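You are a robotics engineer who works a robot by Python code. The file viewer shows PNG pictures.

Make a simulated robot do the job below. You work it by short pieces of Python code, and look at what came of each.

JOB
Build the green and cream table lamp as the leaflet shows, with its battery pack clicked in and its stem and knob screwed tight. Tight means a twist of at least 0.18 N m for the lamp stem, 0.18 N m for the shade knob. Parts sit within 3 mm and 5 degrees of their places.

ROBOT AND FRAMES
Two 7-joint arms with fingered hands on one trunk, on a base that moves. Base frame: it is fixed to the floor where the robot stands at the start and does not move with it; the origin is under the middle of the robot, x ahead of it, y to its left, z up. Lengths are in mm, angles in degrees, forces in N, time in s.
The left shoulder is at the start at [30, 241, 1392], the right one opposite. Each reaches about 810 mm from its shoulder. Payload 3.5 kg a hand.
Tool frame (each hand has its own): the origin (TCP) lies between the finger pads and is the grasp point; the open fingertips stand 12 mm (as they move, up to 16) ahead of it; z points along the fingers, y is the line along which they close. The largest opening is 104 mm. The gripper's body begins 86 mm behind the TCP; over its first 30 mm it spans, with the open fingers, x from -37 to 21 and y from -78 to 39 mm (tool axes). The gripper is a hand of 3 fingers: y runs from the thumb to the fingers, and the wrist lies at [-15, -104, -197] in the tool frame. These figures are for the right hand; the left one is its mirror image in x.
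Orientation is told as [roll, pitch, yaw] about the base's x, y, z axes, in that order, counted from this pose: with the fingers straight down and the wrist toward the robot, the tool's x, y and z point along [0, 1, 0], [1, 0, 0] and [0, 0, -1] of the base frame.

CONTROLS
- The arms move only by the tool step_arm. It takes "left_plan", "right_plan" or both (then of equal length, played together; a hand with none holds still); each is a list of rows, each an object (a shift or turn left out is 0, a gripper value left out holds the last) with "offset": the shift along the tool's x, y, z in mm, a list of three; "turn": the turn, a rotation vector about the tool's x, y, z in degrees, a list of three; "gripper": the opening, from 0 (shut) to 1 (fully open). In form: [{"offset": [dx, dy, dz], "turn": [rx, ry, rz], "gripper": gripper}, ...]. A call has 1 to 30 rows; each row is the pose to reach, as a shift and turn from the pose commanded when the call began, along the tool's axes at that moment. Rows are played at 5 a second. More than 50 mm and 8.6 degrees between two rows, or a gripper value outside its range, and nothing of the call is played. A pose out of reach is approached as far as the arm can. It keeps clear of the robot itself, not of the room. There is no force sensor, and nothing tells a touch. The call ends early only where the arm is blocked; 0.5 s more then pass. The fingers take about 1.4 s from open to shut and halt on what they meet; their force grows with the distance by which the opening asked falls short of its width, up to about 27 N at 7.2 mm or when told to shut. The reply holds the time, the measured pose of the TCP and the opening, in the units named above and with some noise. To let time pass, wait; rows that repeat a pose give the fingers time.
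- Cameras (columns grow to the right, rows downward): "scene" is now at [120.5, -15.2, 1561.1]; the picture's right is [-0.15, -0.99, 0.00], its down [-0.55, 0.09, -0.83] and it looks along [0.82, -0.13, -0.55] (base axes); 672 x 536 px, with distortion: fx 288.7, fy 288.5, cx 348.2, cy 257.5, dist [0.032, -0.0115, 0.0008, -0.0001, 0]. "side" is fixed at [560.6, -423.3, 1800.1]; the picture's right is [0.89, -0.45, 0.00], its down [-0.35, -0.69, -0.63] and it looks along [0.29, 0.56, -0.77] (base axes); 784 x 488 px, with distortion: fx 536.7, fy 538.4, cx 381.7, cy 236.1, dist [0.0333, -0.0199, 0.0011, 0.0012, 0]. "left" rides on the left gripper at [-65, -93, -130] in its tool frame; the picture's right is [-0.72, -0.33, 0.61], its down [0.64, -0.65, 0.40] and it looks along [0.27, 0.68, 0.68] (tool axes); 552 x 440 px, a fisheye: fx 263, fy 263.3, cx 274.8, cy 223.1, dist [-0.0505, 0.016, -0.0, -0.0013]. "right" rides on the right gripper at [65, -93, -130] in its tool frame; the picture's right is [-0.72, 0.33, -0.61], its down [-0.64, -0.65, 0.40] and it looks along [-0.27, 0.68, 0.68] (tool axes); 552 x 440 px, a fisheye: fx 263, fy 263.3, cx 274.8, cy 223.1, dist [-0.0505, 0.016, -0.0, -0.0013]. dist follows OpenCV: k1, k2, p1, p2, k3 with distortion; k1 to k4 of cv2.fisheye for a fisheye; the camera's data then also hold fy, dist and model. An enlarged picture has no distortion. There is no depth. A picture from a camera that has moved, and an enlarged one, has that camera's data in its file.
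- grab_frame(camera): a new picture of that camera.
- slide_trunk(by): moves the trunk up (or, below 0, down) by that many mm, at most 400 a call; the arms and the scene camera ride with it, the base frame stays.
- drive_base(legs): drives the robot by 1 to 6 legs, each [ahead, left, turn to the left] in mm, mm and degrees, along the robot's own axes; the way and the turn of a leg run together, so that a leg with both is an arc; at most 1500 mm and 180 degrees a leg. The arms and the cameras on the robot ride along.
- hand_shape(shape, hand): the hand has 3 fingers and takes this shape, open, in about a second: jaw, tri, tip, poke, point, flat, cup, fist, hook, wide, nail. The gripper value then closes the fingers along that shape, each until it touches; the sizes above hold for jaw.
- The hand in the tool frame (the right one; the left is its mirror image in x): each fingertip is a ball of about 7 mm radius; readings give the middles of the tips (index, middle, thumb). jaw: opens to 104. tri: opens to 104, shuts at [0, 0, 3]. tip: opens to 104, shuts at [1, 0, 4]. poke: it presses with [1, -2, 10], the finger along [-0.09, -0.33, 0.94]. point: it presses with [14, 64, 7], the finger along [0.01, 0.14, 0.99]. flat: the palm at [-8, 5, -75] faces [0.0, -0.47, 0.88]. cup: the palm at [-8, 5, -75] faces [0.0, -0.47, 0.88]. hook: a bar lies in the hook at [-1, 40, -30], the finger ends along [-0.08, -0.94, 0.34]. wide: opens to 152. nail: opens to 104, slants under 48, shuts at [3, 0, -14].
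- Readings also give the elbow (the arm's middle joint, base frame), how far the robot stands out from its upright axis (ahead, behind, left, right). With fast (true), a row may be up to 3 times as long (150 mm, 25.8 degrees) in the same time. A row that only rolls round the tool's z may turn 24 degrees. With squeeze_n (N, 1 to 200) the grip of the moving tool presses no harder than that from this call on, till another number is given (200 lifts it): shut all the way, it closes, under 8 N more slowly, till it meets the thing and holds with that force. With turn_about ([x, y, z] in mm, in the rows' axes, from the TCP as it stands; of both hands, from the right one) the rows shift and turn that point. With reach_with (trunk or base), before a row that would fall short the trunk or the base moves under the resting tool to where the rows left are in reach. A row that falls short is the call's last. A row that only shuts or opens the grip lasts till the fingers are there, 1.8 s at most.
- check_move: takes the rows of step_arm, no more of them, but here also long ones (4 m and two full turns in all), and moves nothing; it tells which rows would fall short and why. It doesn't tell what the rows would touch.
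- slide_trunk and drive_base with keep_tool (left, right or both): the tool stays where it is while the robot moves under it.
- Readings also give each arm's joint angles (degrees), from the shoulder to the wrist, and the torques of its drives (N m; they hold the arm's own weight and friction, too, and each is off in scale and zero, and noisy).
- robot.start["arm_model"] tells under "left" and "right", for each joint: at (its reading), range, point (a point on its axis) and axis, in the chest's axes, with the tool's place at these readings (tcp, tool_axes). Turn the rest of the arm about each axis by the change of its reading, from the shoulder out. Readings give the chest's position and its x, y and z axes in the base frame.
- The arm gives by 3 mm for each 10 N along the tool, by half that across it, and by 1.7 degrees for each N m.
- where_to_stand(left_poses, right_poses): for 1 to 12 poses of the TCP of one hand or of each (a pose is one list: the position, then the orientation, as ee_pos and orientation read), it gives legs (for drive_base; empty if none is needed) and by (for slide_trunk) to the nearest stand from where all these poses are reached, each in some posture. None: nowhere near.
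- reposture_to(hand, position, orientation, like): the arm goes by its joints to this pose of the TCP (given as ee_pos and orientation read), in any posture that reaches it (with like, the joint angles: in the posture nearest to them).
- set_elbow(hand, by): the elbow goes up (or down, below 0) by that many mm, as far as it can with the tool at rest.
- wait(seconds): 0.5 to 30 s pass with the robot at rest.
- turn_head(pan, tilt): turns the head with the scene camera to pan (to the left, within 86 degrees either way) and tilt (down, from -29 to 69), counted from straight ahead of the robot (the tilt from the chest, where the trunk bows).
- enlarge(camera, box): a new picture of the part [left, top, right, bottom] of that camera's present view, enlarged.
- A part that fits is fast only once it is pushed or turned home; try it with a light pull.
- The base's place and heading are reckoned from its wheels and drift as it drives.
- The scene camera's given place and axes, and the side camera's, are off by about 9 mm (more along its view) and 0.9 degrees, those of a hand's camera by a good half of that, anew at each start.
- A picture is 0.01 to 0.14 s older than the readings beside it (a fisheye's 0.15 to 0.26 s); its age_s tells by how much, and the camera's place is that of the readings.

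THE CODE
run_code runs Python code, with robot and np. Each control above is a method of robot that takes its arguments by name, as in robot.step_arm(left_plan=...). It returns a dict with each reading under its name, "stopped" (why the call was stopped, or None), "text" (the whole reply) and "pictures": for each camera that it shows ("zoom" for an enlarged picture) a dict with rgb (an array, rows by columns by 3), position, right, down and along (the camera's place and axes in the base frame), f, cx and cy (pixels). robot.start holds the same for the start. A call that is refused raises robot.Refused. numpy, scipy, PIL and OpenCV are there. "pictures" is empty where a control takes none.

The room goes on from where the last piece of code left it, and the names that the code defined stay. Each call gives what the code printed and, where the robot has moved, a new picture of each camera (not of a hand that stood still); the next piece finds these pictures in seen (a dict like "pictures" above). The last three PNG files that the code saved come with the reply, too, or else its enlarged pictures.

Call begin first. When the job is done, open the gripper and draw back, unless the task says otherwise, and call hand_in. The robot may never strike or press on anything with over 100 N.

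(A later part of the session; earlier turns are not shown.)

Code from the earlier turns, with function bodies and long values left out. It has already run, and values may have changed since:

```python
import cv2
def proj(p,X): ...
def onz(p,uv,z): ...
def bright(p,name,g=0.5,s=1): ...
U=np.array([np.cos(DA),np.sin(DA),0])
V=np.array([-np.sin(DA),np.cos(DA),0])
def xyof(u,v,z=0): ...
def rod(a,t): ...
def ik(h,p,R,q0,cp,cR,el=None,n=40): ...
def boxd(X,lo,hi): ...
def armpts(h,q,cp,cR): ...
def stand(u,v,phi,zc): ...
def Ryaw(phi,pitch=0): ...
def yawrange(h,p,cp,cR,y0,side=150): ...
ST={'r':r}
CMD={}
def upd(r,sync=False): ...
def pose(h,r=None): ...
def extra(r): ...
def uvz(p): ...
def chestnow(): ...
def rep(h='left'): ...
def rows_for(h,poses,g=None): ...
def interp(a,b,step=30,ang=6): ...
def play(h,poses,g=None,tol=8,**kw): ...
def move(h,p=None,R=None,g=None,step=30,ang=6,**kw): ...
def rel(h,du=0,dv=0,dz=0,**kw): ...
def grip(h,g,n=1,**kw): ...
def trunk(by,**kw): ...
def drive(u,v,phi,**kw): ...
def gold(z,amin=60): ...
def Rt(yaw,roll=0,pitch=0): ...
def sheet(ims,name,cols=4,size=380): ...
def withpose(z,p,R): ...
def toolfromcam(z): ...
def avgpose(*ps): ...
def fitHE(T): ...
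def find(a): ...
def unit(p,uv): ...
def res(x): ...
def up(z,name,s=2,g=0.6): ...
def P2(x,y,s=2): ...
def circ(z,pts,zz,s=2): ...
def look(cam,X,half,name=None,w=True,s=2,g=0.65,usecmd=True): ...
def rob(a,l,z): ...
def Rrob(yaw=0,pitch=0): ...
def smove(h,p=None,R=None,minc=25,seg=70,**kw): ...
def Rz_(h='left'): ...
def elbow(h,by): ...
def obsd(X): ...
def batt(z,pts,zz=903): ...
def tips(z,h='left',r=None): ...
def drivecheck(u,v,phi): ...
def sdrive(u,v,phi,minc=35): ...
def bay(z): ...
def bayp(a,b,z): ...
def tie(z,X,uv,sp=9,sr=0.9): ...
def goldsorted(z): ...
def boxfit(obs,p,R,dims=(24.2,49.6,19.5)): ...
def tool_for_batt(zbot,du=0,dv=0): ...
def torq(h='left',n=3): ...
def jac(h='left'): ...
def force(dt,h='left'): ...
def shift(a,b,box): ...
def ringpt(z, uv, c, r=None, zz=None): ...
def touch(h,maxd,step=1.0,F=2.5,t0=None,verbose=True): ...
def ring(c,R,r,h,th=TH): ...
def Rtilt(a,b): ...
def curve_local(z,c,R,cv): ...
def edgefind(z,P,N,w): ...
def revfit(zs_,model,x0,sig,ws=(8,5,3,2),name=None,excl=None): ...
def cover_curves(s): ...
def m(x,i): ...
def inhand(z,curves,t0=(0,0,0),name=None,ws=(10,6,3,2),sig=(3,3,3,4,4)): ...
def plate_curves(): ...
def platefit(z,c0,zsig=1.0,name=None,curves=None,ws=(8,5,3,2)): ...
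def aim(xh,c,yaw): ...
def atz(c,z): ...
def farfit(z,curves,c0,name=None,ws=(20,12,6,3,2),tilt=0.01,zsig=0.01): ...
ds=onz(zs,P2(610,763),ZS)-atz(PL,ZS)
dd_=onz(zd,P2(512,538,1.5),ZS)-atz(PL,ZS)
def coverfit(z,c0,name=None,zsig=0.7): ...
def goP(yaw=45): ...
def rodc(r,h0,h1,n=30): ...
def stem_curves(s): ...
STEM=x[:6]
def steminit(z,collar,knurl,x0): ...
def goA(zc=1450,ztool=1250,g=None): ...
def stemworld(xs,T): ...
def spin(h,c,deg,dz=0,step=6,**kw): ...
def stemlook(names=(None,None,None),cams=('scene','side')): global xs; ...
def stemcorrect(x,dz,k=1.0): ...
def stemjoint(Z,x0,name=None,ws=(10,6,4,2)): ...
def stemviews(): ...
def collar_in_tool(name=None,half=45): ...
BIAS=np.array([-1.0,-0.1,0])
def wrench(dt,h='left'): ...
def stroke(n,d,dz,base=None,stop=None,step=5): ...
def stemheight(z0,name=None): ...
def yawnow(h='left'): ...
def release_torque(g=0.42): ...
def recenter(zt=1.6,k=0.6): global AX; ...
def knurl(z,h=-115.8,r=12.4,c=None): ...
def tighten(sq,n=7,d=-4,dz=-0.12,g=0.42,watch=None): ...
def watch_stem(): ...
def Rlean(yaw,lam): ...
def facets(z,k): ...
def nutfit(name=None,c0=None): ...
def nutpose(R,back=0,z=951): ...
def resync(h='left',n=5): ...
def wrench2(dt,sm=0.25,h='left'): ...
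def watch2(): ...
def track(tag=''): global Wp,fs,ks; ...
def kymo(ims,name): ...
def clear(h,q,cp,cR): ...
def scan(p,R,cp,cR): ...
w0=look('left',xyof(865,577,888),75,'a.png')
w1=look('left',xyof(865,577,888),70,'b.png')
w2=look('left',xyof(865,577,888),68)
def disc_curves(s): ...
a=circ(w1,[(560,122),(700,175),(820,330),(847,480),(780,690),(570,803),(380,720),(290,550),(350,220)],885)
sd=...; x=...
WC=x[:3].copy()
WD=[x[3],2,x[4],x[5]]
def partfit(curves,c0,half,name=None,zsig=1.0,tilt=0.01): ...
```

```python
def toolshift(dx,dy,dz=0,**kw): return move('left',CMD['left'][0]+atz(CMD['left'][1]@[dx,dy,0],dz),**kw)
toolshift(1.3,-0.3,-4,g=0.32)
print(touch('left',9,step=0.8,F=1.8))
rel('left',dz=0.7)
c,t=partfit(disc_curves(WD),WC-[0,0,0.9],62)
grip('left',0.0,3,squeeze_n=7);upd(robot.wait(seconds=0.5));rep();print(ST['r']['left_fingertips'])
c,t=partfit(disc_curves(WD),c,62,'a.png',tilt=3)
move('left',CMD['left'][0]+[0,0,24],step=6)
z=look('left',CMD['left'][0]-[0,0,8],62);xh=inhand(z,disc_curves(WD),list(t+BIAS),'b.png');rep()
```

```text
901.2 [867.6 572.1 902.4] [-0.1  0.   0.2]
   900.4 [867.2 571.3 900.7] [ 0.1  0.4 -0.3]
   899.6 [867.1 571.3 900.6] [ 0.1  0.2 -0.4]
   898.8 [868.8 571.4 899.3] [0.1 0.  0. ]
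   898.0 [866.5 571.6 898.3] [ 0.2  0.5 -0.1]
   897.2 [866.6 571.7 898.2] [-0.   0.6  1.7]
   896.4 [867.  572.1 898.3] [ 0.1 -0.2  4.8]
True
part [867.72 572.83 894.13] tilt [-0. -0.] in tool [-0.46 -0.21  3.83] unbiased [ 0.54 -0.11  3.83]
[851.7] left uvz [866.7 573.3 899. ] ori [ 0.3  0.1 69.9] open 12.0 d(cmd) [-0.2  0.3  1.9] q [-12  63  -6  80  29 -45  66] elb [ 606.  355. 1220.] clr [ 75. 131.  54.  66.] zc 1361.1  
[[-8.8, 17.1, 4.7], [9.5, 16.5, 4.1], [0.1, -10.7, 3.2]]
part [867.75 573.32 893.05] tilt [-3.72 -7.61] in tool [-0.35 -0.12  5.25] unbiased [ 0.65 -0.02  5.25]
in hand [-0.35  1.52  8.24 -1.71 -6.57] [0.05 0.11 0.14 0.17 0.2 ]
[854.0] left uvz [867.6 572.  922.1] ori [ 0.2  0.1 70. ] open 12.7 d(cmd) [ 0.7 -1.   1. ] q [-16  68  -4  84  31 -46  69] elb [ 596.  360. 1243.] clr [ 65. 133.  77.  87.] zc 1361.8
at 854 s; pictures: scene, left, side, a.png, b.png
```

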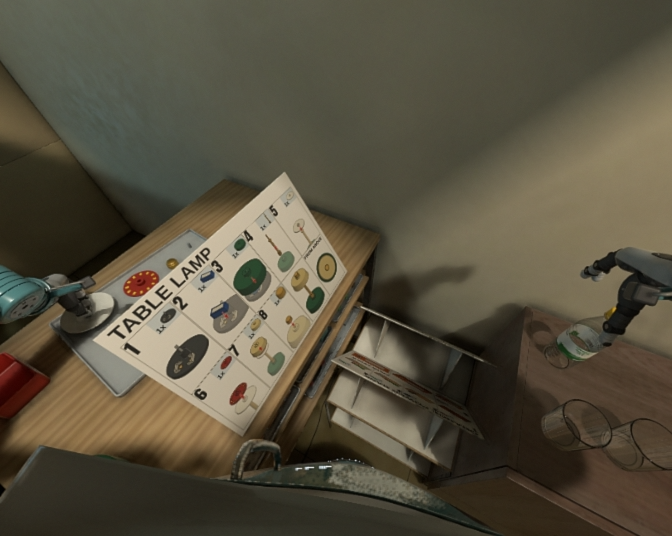

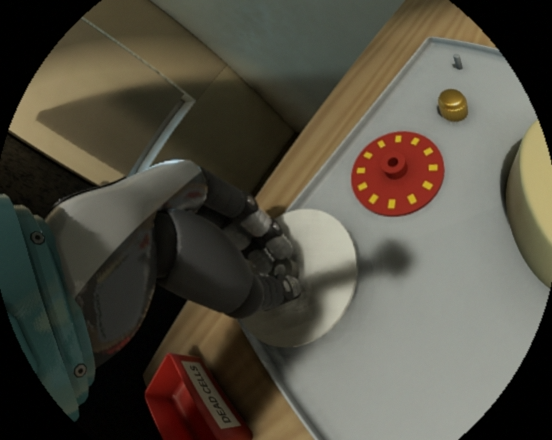

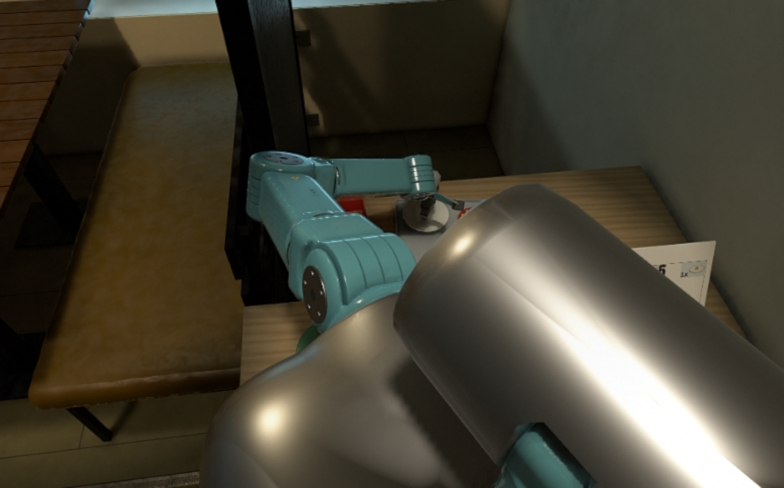

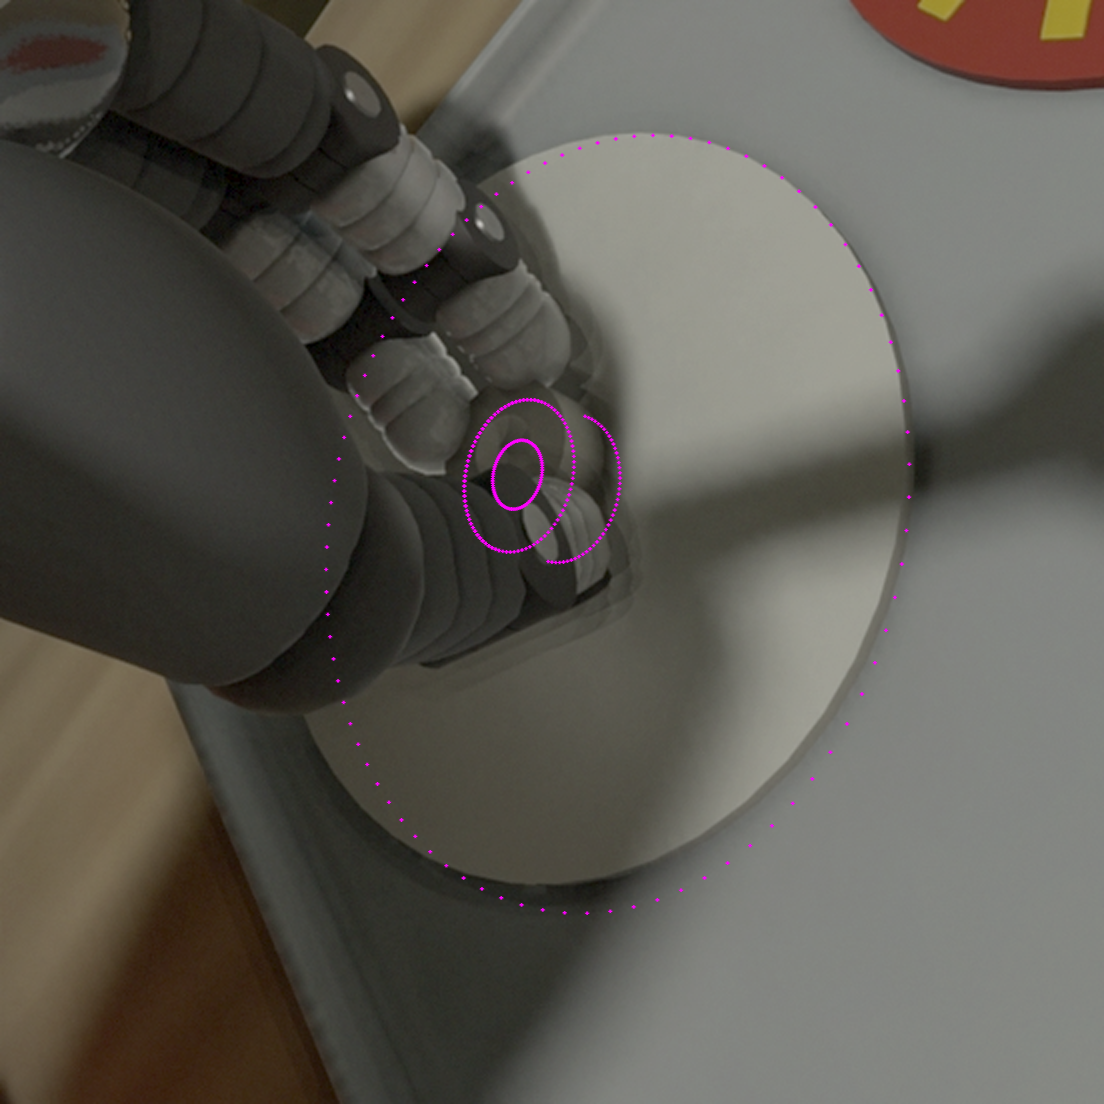

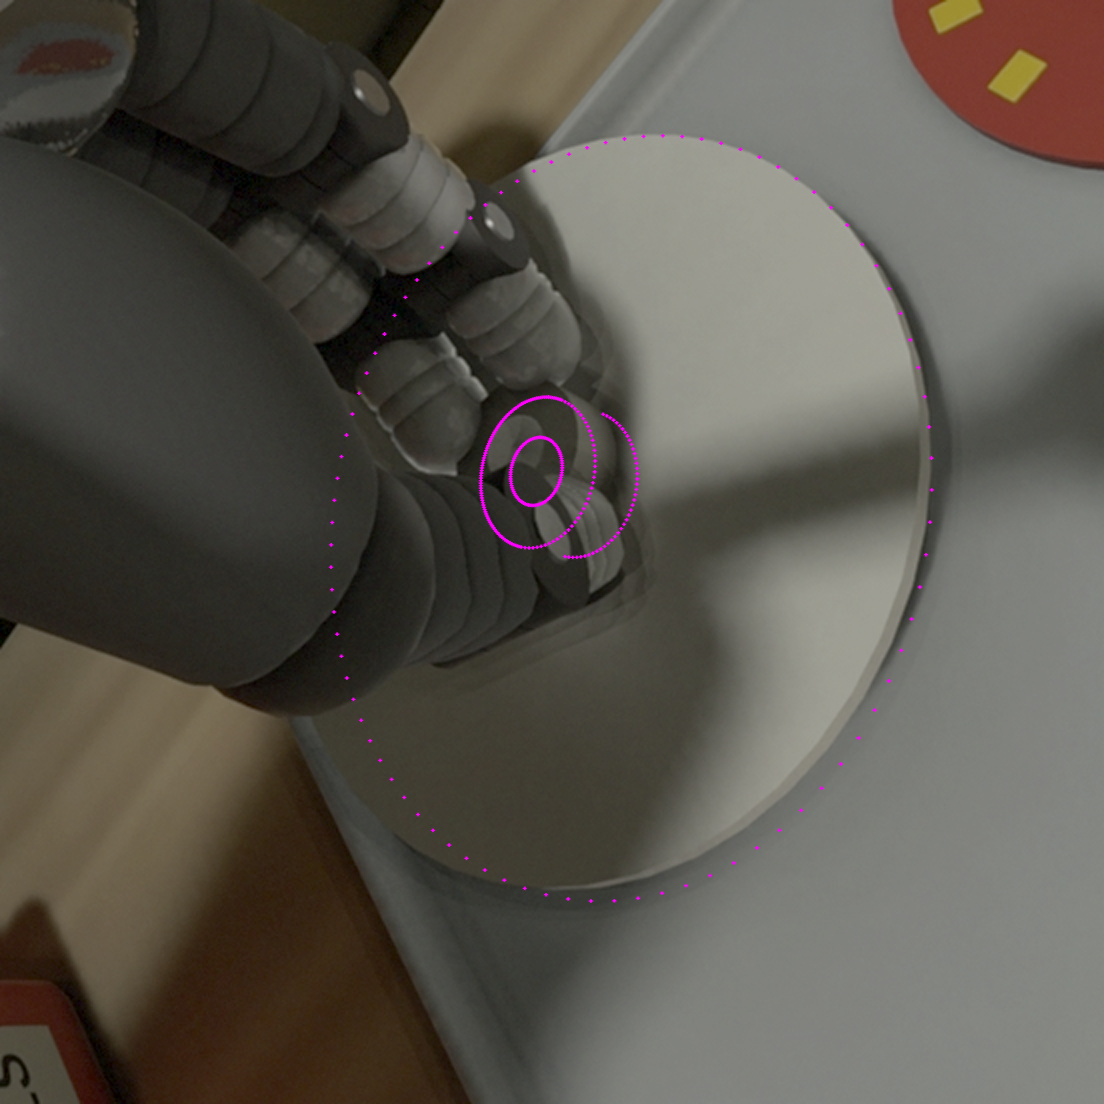

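```python
cvw=disc_curves(WD)
xh=inhand(z,cvw[:1],[-0.5,4.5,3.8],None,ws=(14,8,4,2),sig=(2,2,1,3,3))
xh=inhand(z,cvw,list(xh),'a.png',ws=(5,3,2),sig=(2,2,1,3,3))
z2=look('left',CMD['left'][0]-[0,0,5],26,'b.png');print(ST['r']['left_fingertips'])
```

```text
in hand [-1.37  2.68  4.2  -0.93  1.13] [0.07 0.05 0.12 0.14 0.15]
in hand [-0.82  3.48  4.02  0.13  0.43] [0.04 0.05 0.08 0.11 0.13]
[[-8.8, 17.1, 4.7], [9.5, 14.2, 3.6], [-1.0, -11.4, 2.7]]
at 854 s; pictures: scene, side, a.png, b.png
```

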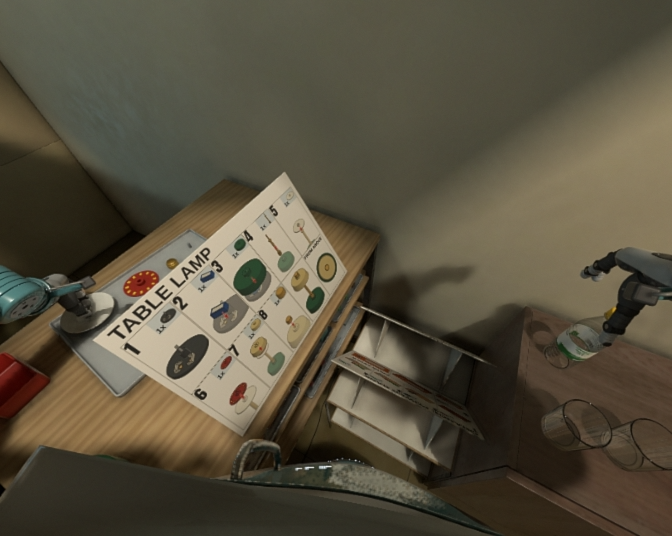

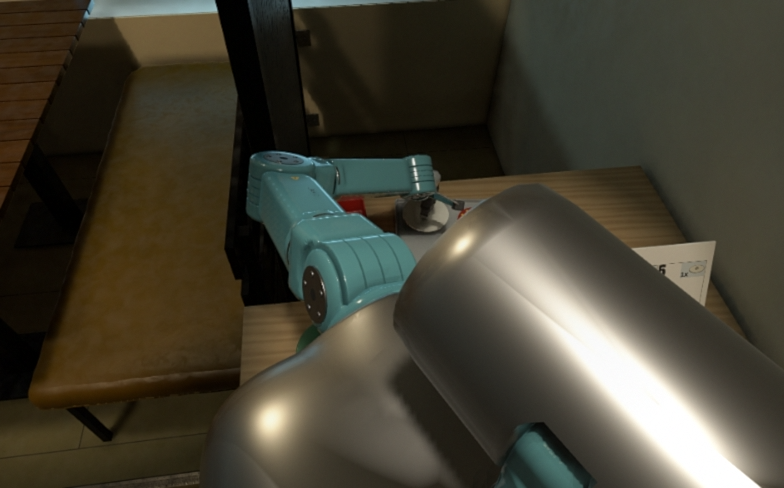

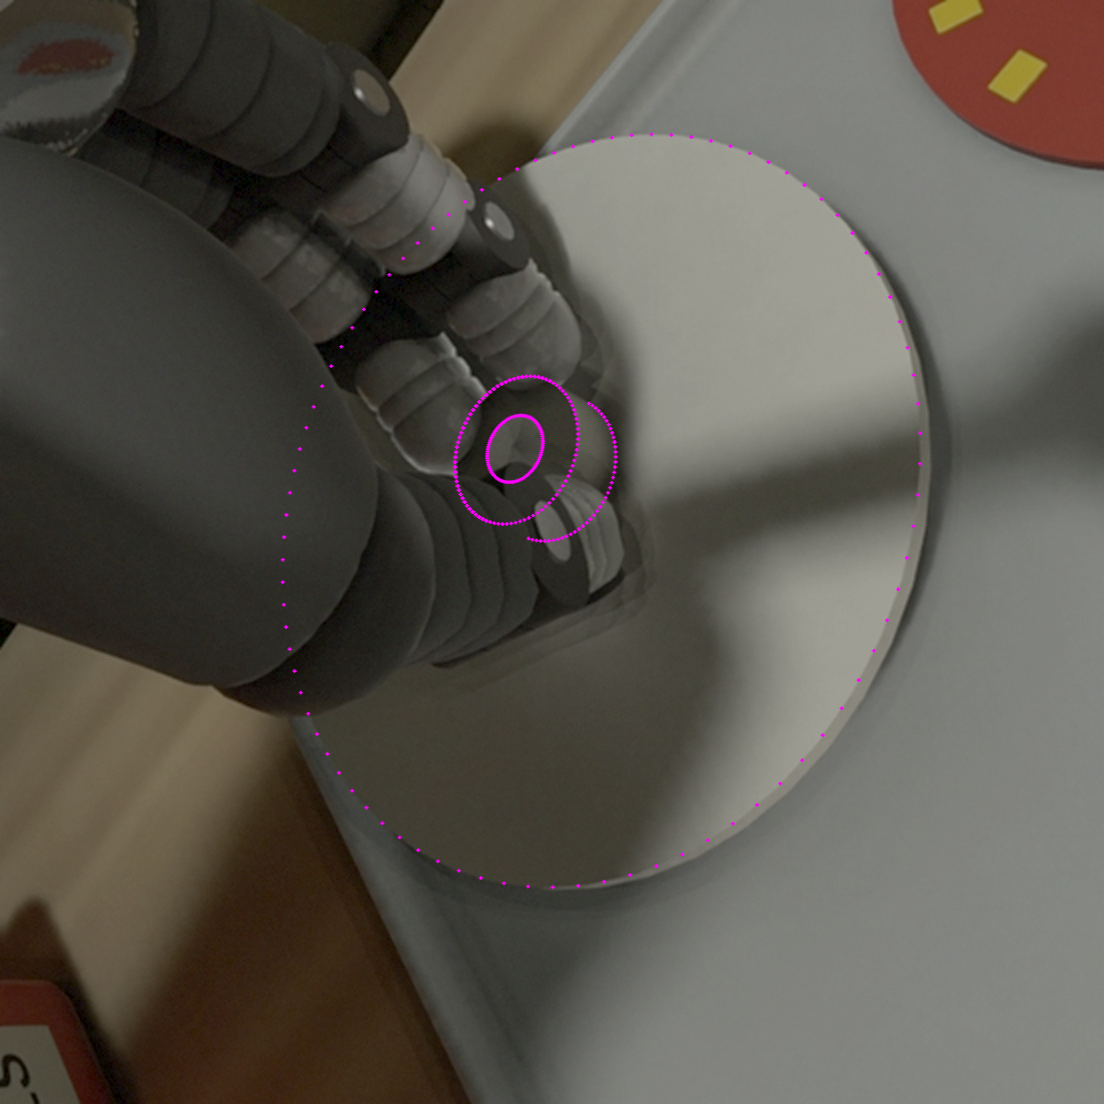

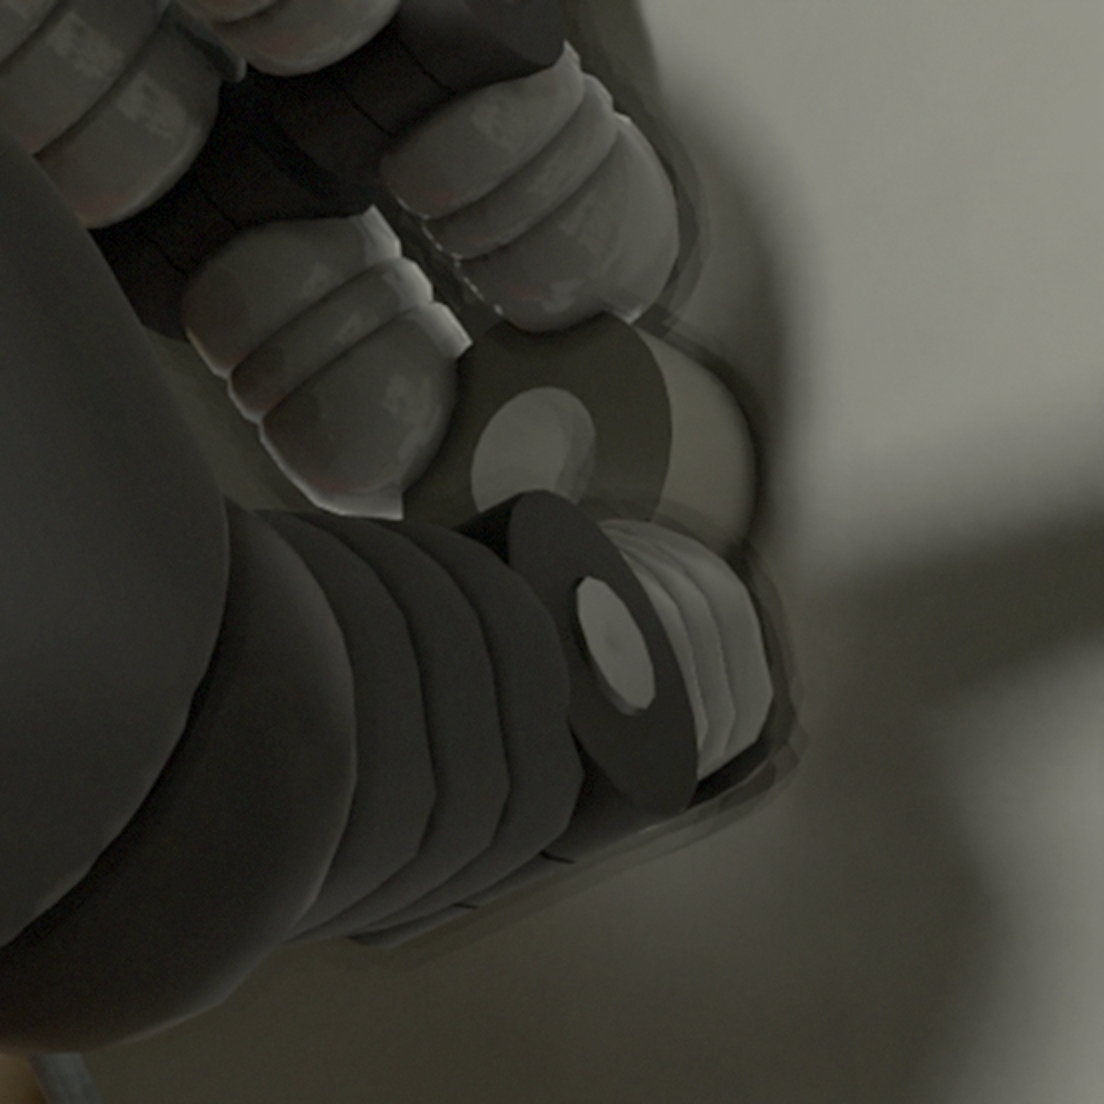

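```python
rel('left',dz=-12,step=6)
def wfit(name=None,cv=None,half=62):
    global xh
    z=look('left',CMD['left'][0]-[0,0,8],half);xh=inhand(z,cv or cvw,list(xh),name,ws=(6,4,2),sig=(2,2,1,2,2));return z
for i in range(3):
    wfit();print(ST['r']['clock'],ST['r']['left_opening']);upd(robot.wait(seconds=10))
wfit('a.png')
```

```text
in hand [-0.33  2.88  4.19 -0.37  0.73] [0.04 0.05 0.07 0.1  0.11]
855.8 11.2
in hand [-0.78  2.63  3.68 -0.89 -0.86] [0.04 0.05 0.08 0.11 0.11]
866.3 13.2
in hand [-0.45  2.58  4.14 -2.74 -0.8 ] [0.04 0.05 0.07 0.11 0.11]
876.8 11.4
in hand [-0.6   2.74  4.01 -1.97 -0.72] [0.04 0.05 0.07 0.11 0.12]
at 887 s; pictures: scene, left, side, a.png
```

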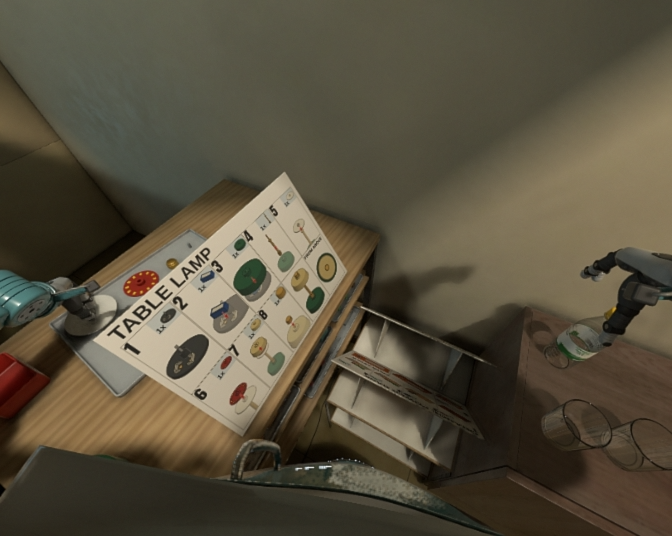

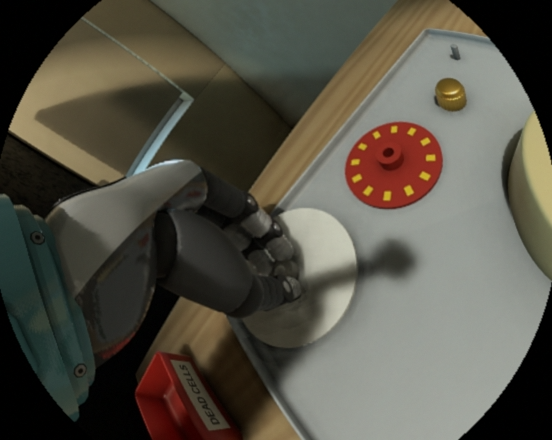

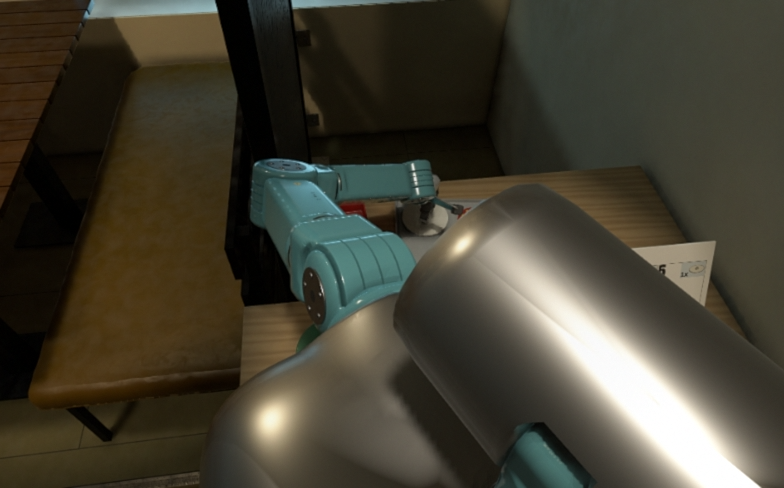

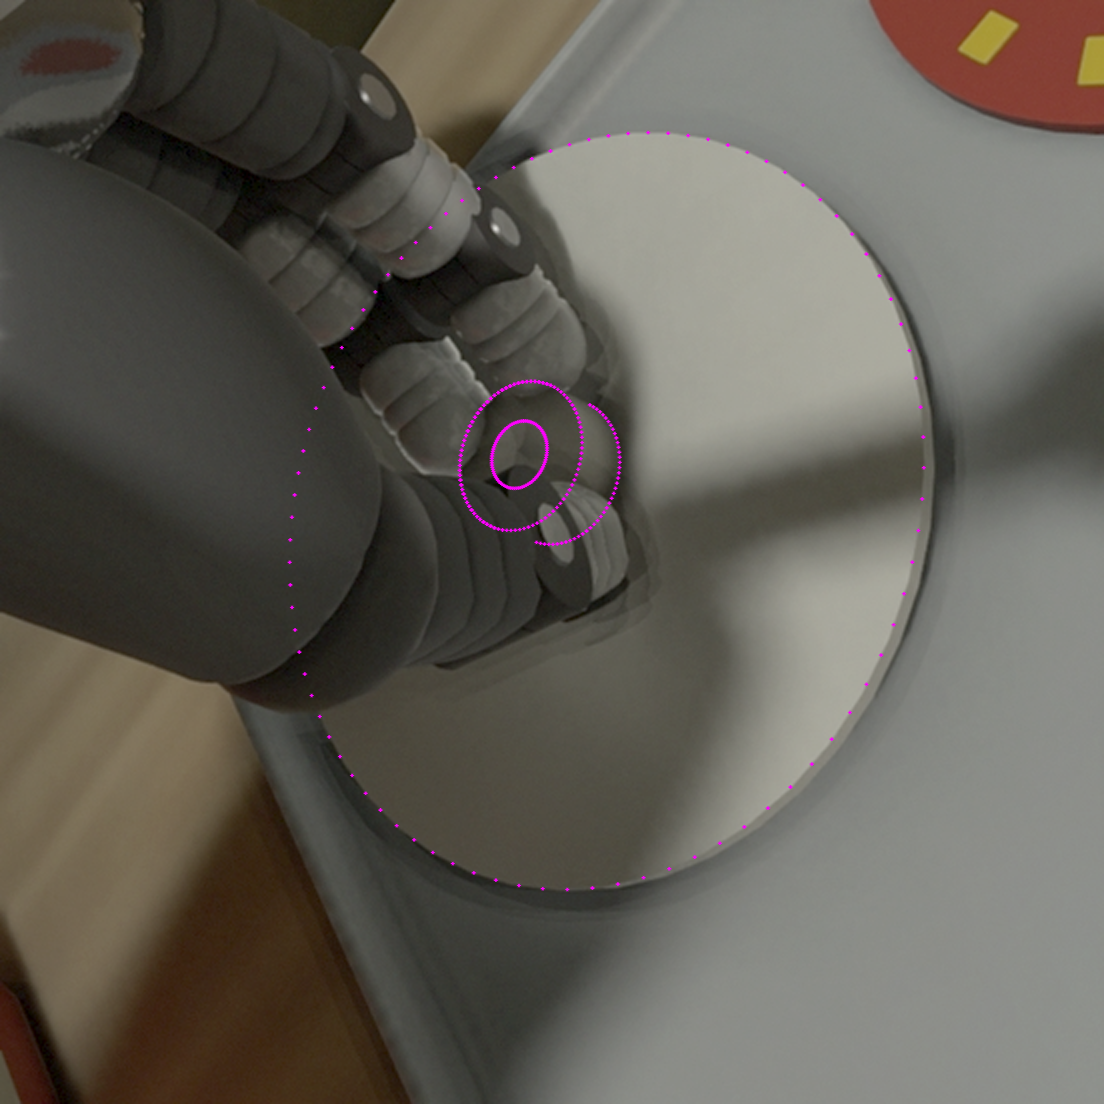

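```python
smove('left',xyof(885,570,1000),step=12);rep()
smove('left',xyof(960,545,1090),Rt(60),step=18);rep()
goA(1450,1250)
z=wfit('a.png')
```

```text
[889.7] left uvz [ 885.4  570.5 1000.4] ori [ 0.2  0.1 70. ] open 11.9 d(cmd) [0.4 0.5 0.4] q [-28  78  10  94  40 -54  72] elb [ 593.  376. 1292.] clr [ 47. 147. 156. 133.] zc 1361.2  ["left joints allow a turn about the tool's z of: [30.0, -110.0]"]
[892.1] left uvz [ 960.8  544.8 1090.5] ori [ 0.3  0.1 60.1] open 11.9 d(cmd) [ 0.8 -0.2  0.5] q [  5  80  -8  97  48 -65  58] elb [ 634.  390. 1308.] clr [ 48. 147. 246. 144.] zc 1365.1  ["left joints allow a turn about the tool's z of: [30.0, -120.0]"]
trunk [639.9, -395.0, 1446.8] None []
base [ 738.72 -146.93] 30.3 None []
[898.7] left uvz [1031.2  499.2 1249.3] ori [ 0.1  0.1 42. ] open 10.2 d(cmd) [0. 0. 0.] q [ 54  44 -26  82  40 -84  22] elb [ 710.  346. 1332.] clr [130. 170. 392. 164.] zc 1445.9  
[902.5] left uvz [ 994.5  304.8 1250. ] ori [ 0.1  0.3 30.4] open 10.2 d(cmd) [-1.6  0.3  0. ] q [  40   46  -26  125   42 -101   42] elb [ 676.  333. 1292.] clr [119. 136. 354. 118.] zc 1445.9  ["left joints allow a turn about the tool's z of: [210.0, -120.0]"]
base [ 617.38 -160.94] 44.5 None []
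base [ 514.56 -145.89] 59.7 None []
[906.3] left uvz [ 506.3  370.4 1249.3] ori [ 0.   0.1 60.1] open 11.1 d(cmd) [0. 0. 0.] q [  40   46  -25  125   42 -100   42] elb [ 213.  237. 1292.] clr [ 76. 339. 405. 328.] zc 1447.1  
in hand [-0.55  3.36  4.59 -1.01  0.44] [0.03 0.04 0.07 0.12 0.11]
at 907 s; pictures: scene, right, left, side, a.png
```

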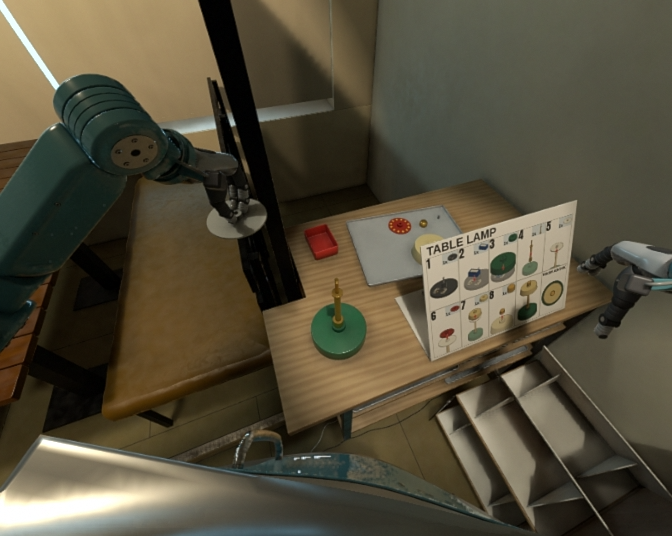

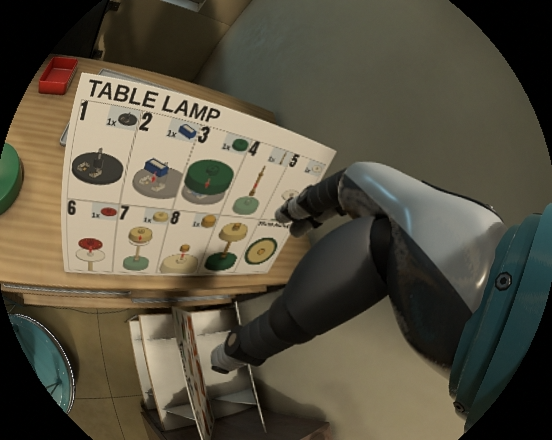

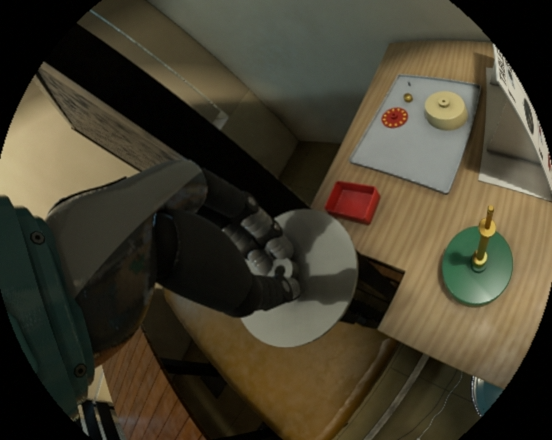

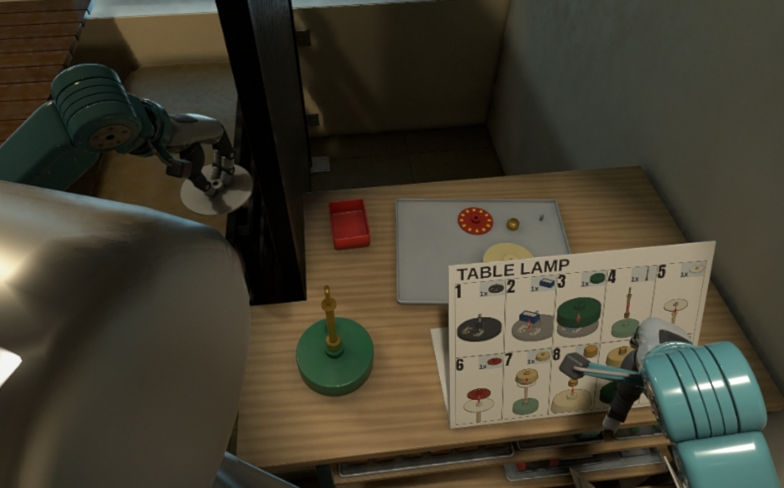

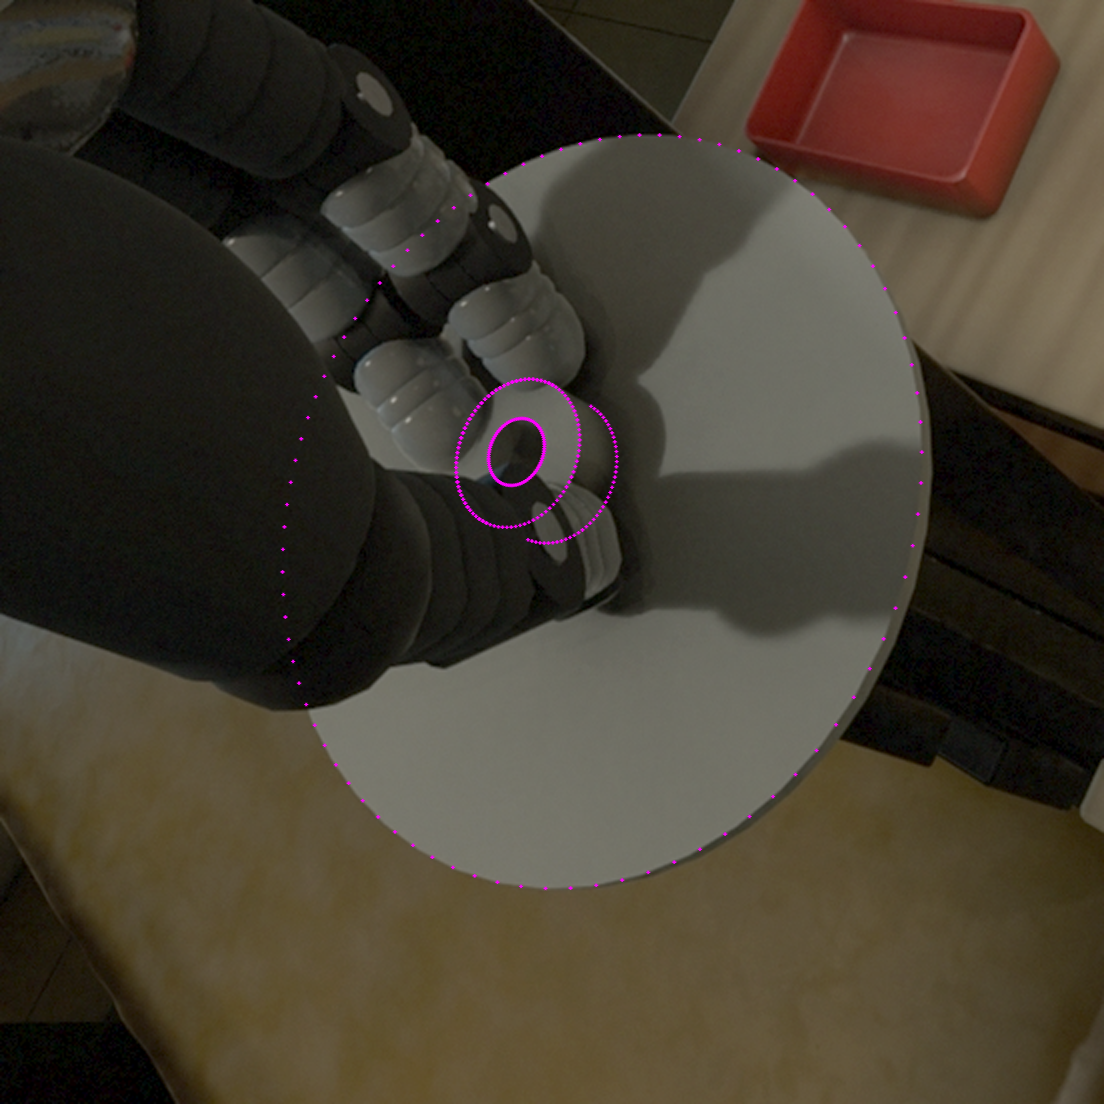

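```python
smove('left',xyof(650,345,1180),Rt(15),step=18);
smove('left',xyof(660,342,1150),Rt(15),step=12);resync(n=4);rep()
COL=xyof(653,262,1075.7)
def pinfit(curves=None,c0=None,name='a.png',halfs=(60,62,85),dzc=5):
    global COL,FAR
    curves=curves or stem_curves(STEM)[:3];c0=COL if c0 is None else c0
    zl=look('left',c0+[0,0,dzc],halfs[0]);zs=look('scene',c0+ds+[0,0,dzc],halfs[1],w=False);zd=look('side',c0+dd_+[0,0,dzc],halfs[2],w=False)
    return zl,zs,zd
zl,zs,zd=pinfit()
bright(zl,'a.png',0.65,1);bright(zs,'b.png',0.65,1);bright(zd,'c.png',0.65,1)
for z_,d_ in((zl,0),(zs,ds),(zd,dd_)): print(proj(z_,COL+d_))
```

```text
resync [ 0.12 -0.58  1.28] [-0.1   0.01  0.  ]
[912.9] left uvz [ 660.1  341.4 1150.9] ori [-0.1 -0.  15. ] open 11.0 d(cmd) [-0.   0.  -0.4] q [ 44  28 -41  98  51 -75  -1] elb [ 306.  235. 1260.] clr [ 99. 163. 305. 195.] zc 1446.0  
[195.28 239.04]
[338.89 277.74]
[394.22 255.27]
at 913 s; pictures: scene, left, side, a.png, b.png, c.png
```

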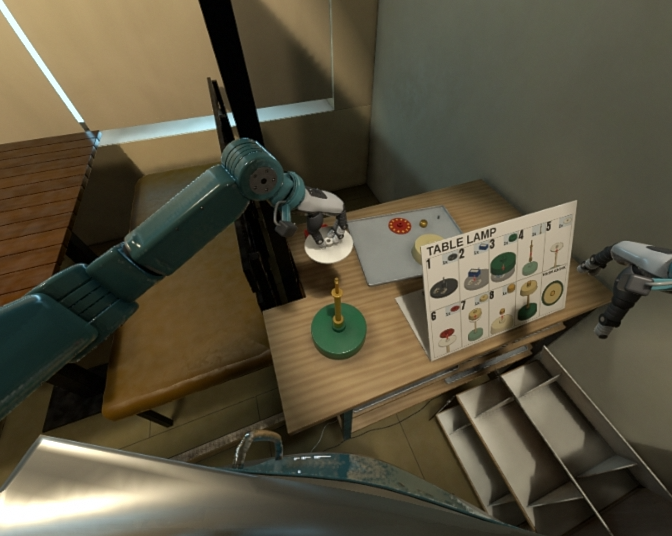

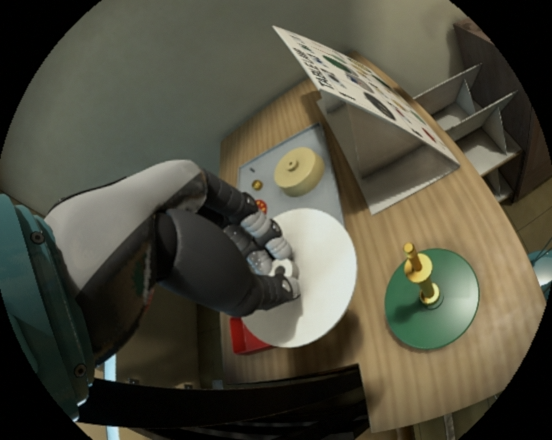

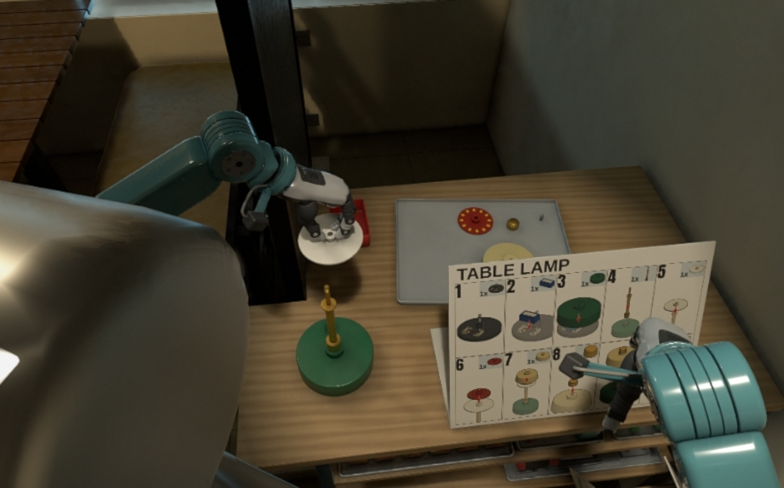

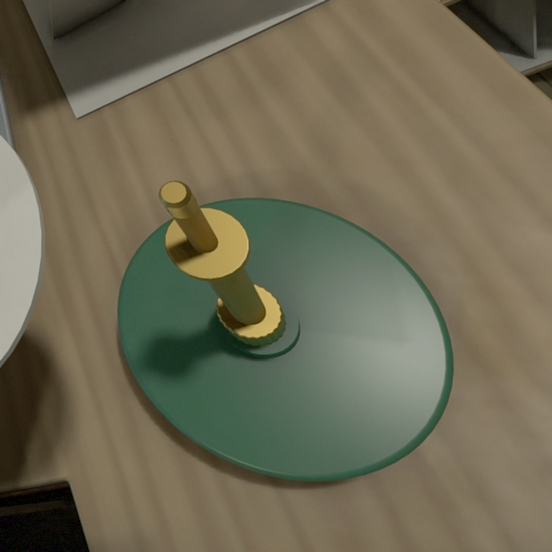

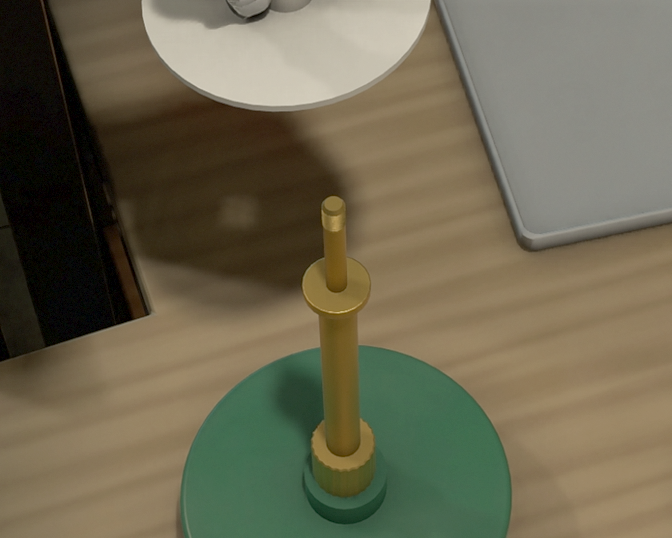

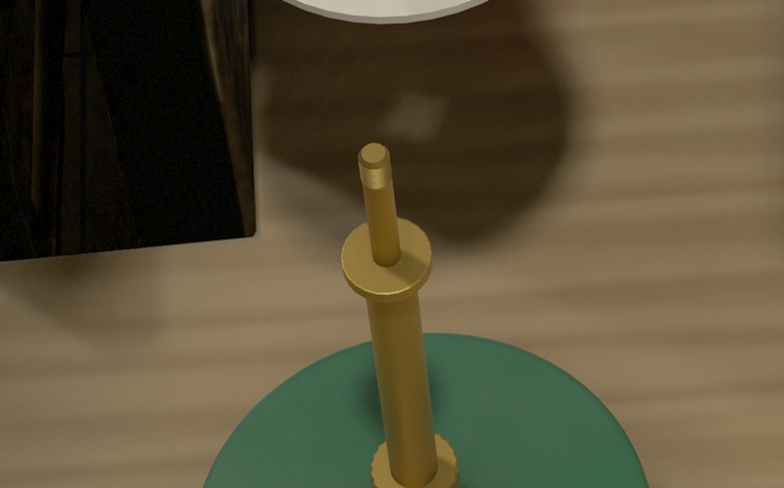

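```python
SCV=stem_curves(STEM)
def multi(Z,name):
    ims=[]
    for z,c,R,cvs in Z:
        im=cv2.resize((255*(z['rgb']/255.)**0.6).astype(np.uint8),None,fx=2,fy=2,interpolation=cv2.INTER_CUBIC)
        for cv in cvs:
            for p in curve_local(z,c,R,cv)[2][::3]: cv2.circle(im,(int(round((p[0]*2+.5)*16)),int(round((p[1]*2+.5)*16))),20,(255,0,255),-1,cv2.LINE_AA,4)
        ims.append(im)
    sheet(ims,name,cols=2,size=800)
def pinref(zl,zs,zd,curves,pl,ps,pd,name='a.png'):
    """p*: clicked pin top (zoom px)"""
    global COL,FAR,PIN
    top=STEM[0];out=[];Z=[]
    for z,pp,zs_ in ((zl,pl,0.5),(zs,ps,0.01),(zd,pd,0.01)):
        c0=onz(z,pp,1075.7+top)-[0,0,top] if z is zl else onz(z,pp,out[0][2]+top)-[0,0,top]
        x,sd=revfit([z],lambda x,i:(x[:3]+Rtilt(x[3],x[4])@[0,0,-top],Rtilt(x[3],x[4]),curves),list(c0+[0,0,top])+[0,0],[2,2,zs_,1,1],(8,5,3,2))
        out.append(x[:3]-[0,0,top]);print(uvz(x[:3]).round(2),x[3:].round(2),sd.round(2));Z.append((z,x[:3]+Rtilt(x[3],x[4])@[0,0,-top],Rtilt(x[3],x[4]),curves))
    COL=out[0];PIN=COL+[0,0,top];FAR={'scene':out[1]-COL,'side':out[2]-COL};multi(Z,name)
pinref(zl,zs,zd,SCV[:3],(174,192),(333,206),(373,153))
z=wfit()
```

```text
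[ 650.58  260.02 1122.85] [-0.05 -0.46] [0.2  0.08 0.46 0.02 0.05]
[ 639.77  270.47 1122.85] [0.15 0.34] [0.04 0.04 0.01 0.03 0.02]
[ 639.56  266.45 1122.85] [0.1 0.4] [0.03 0.04 0.01 0.03 0.02]
in hand [-0.36  3.15  4.64 -2.25 -0.04] [0.03 0.04 0.07 0.11 0.11]
at 914 s; pictures: scene, side, a.png
```

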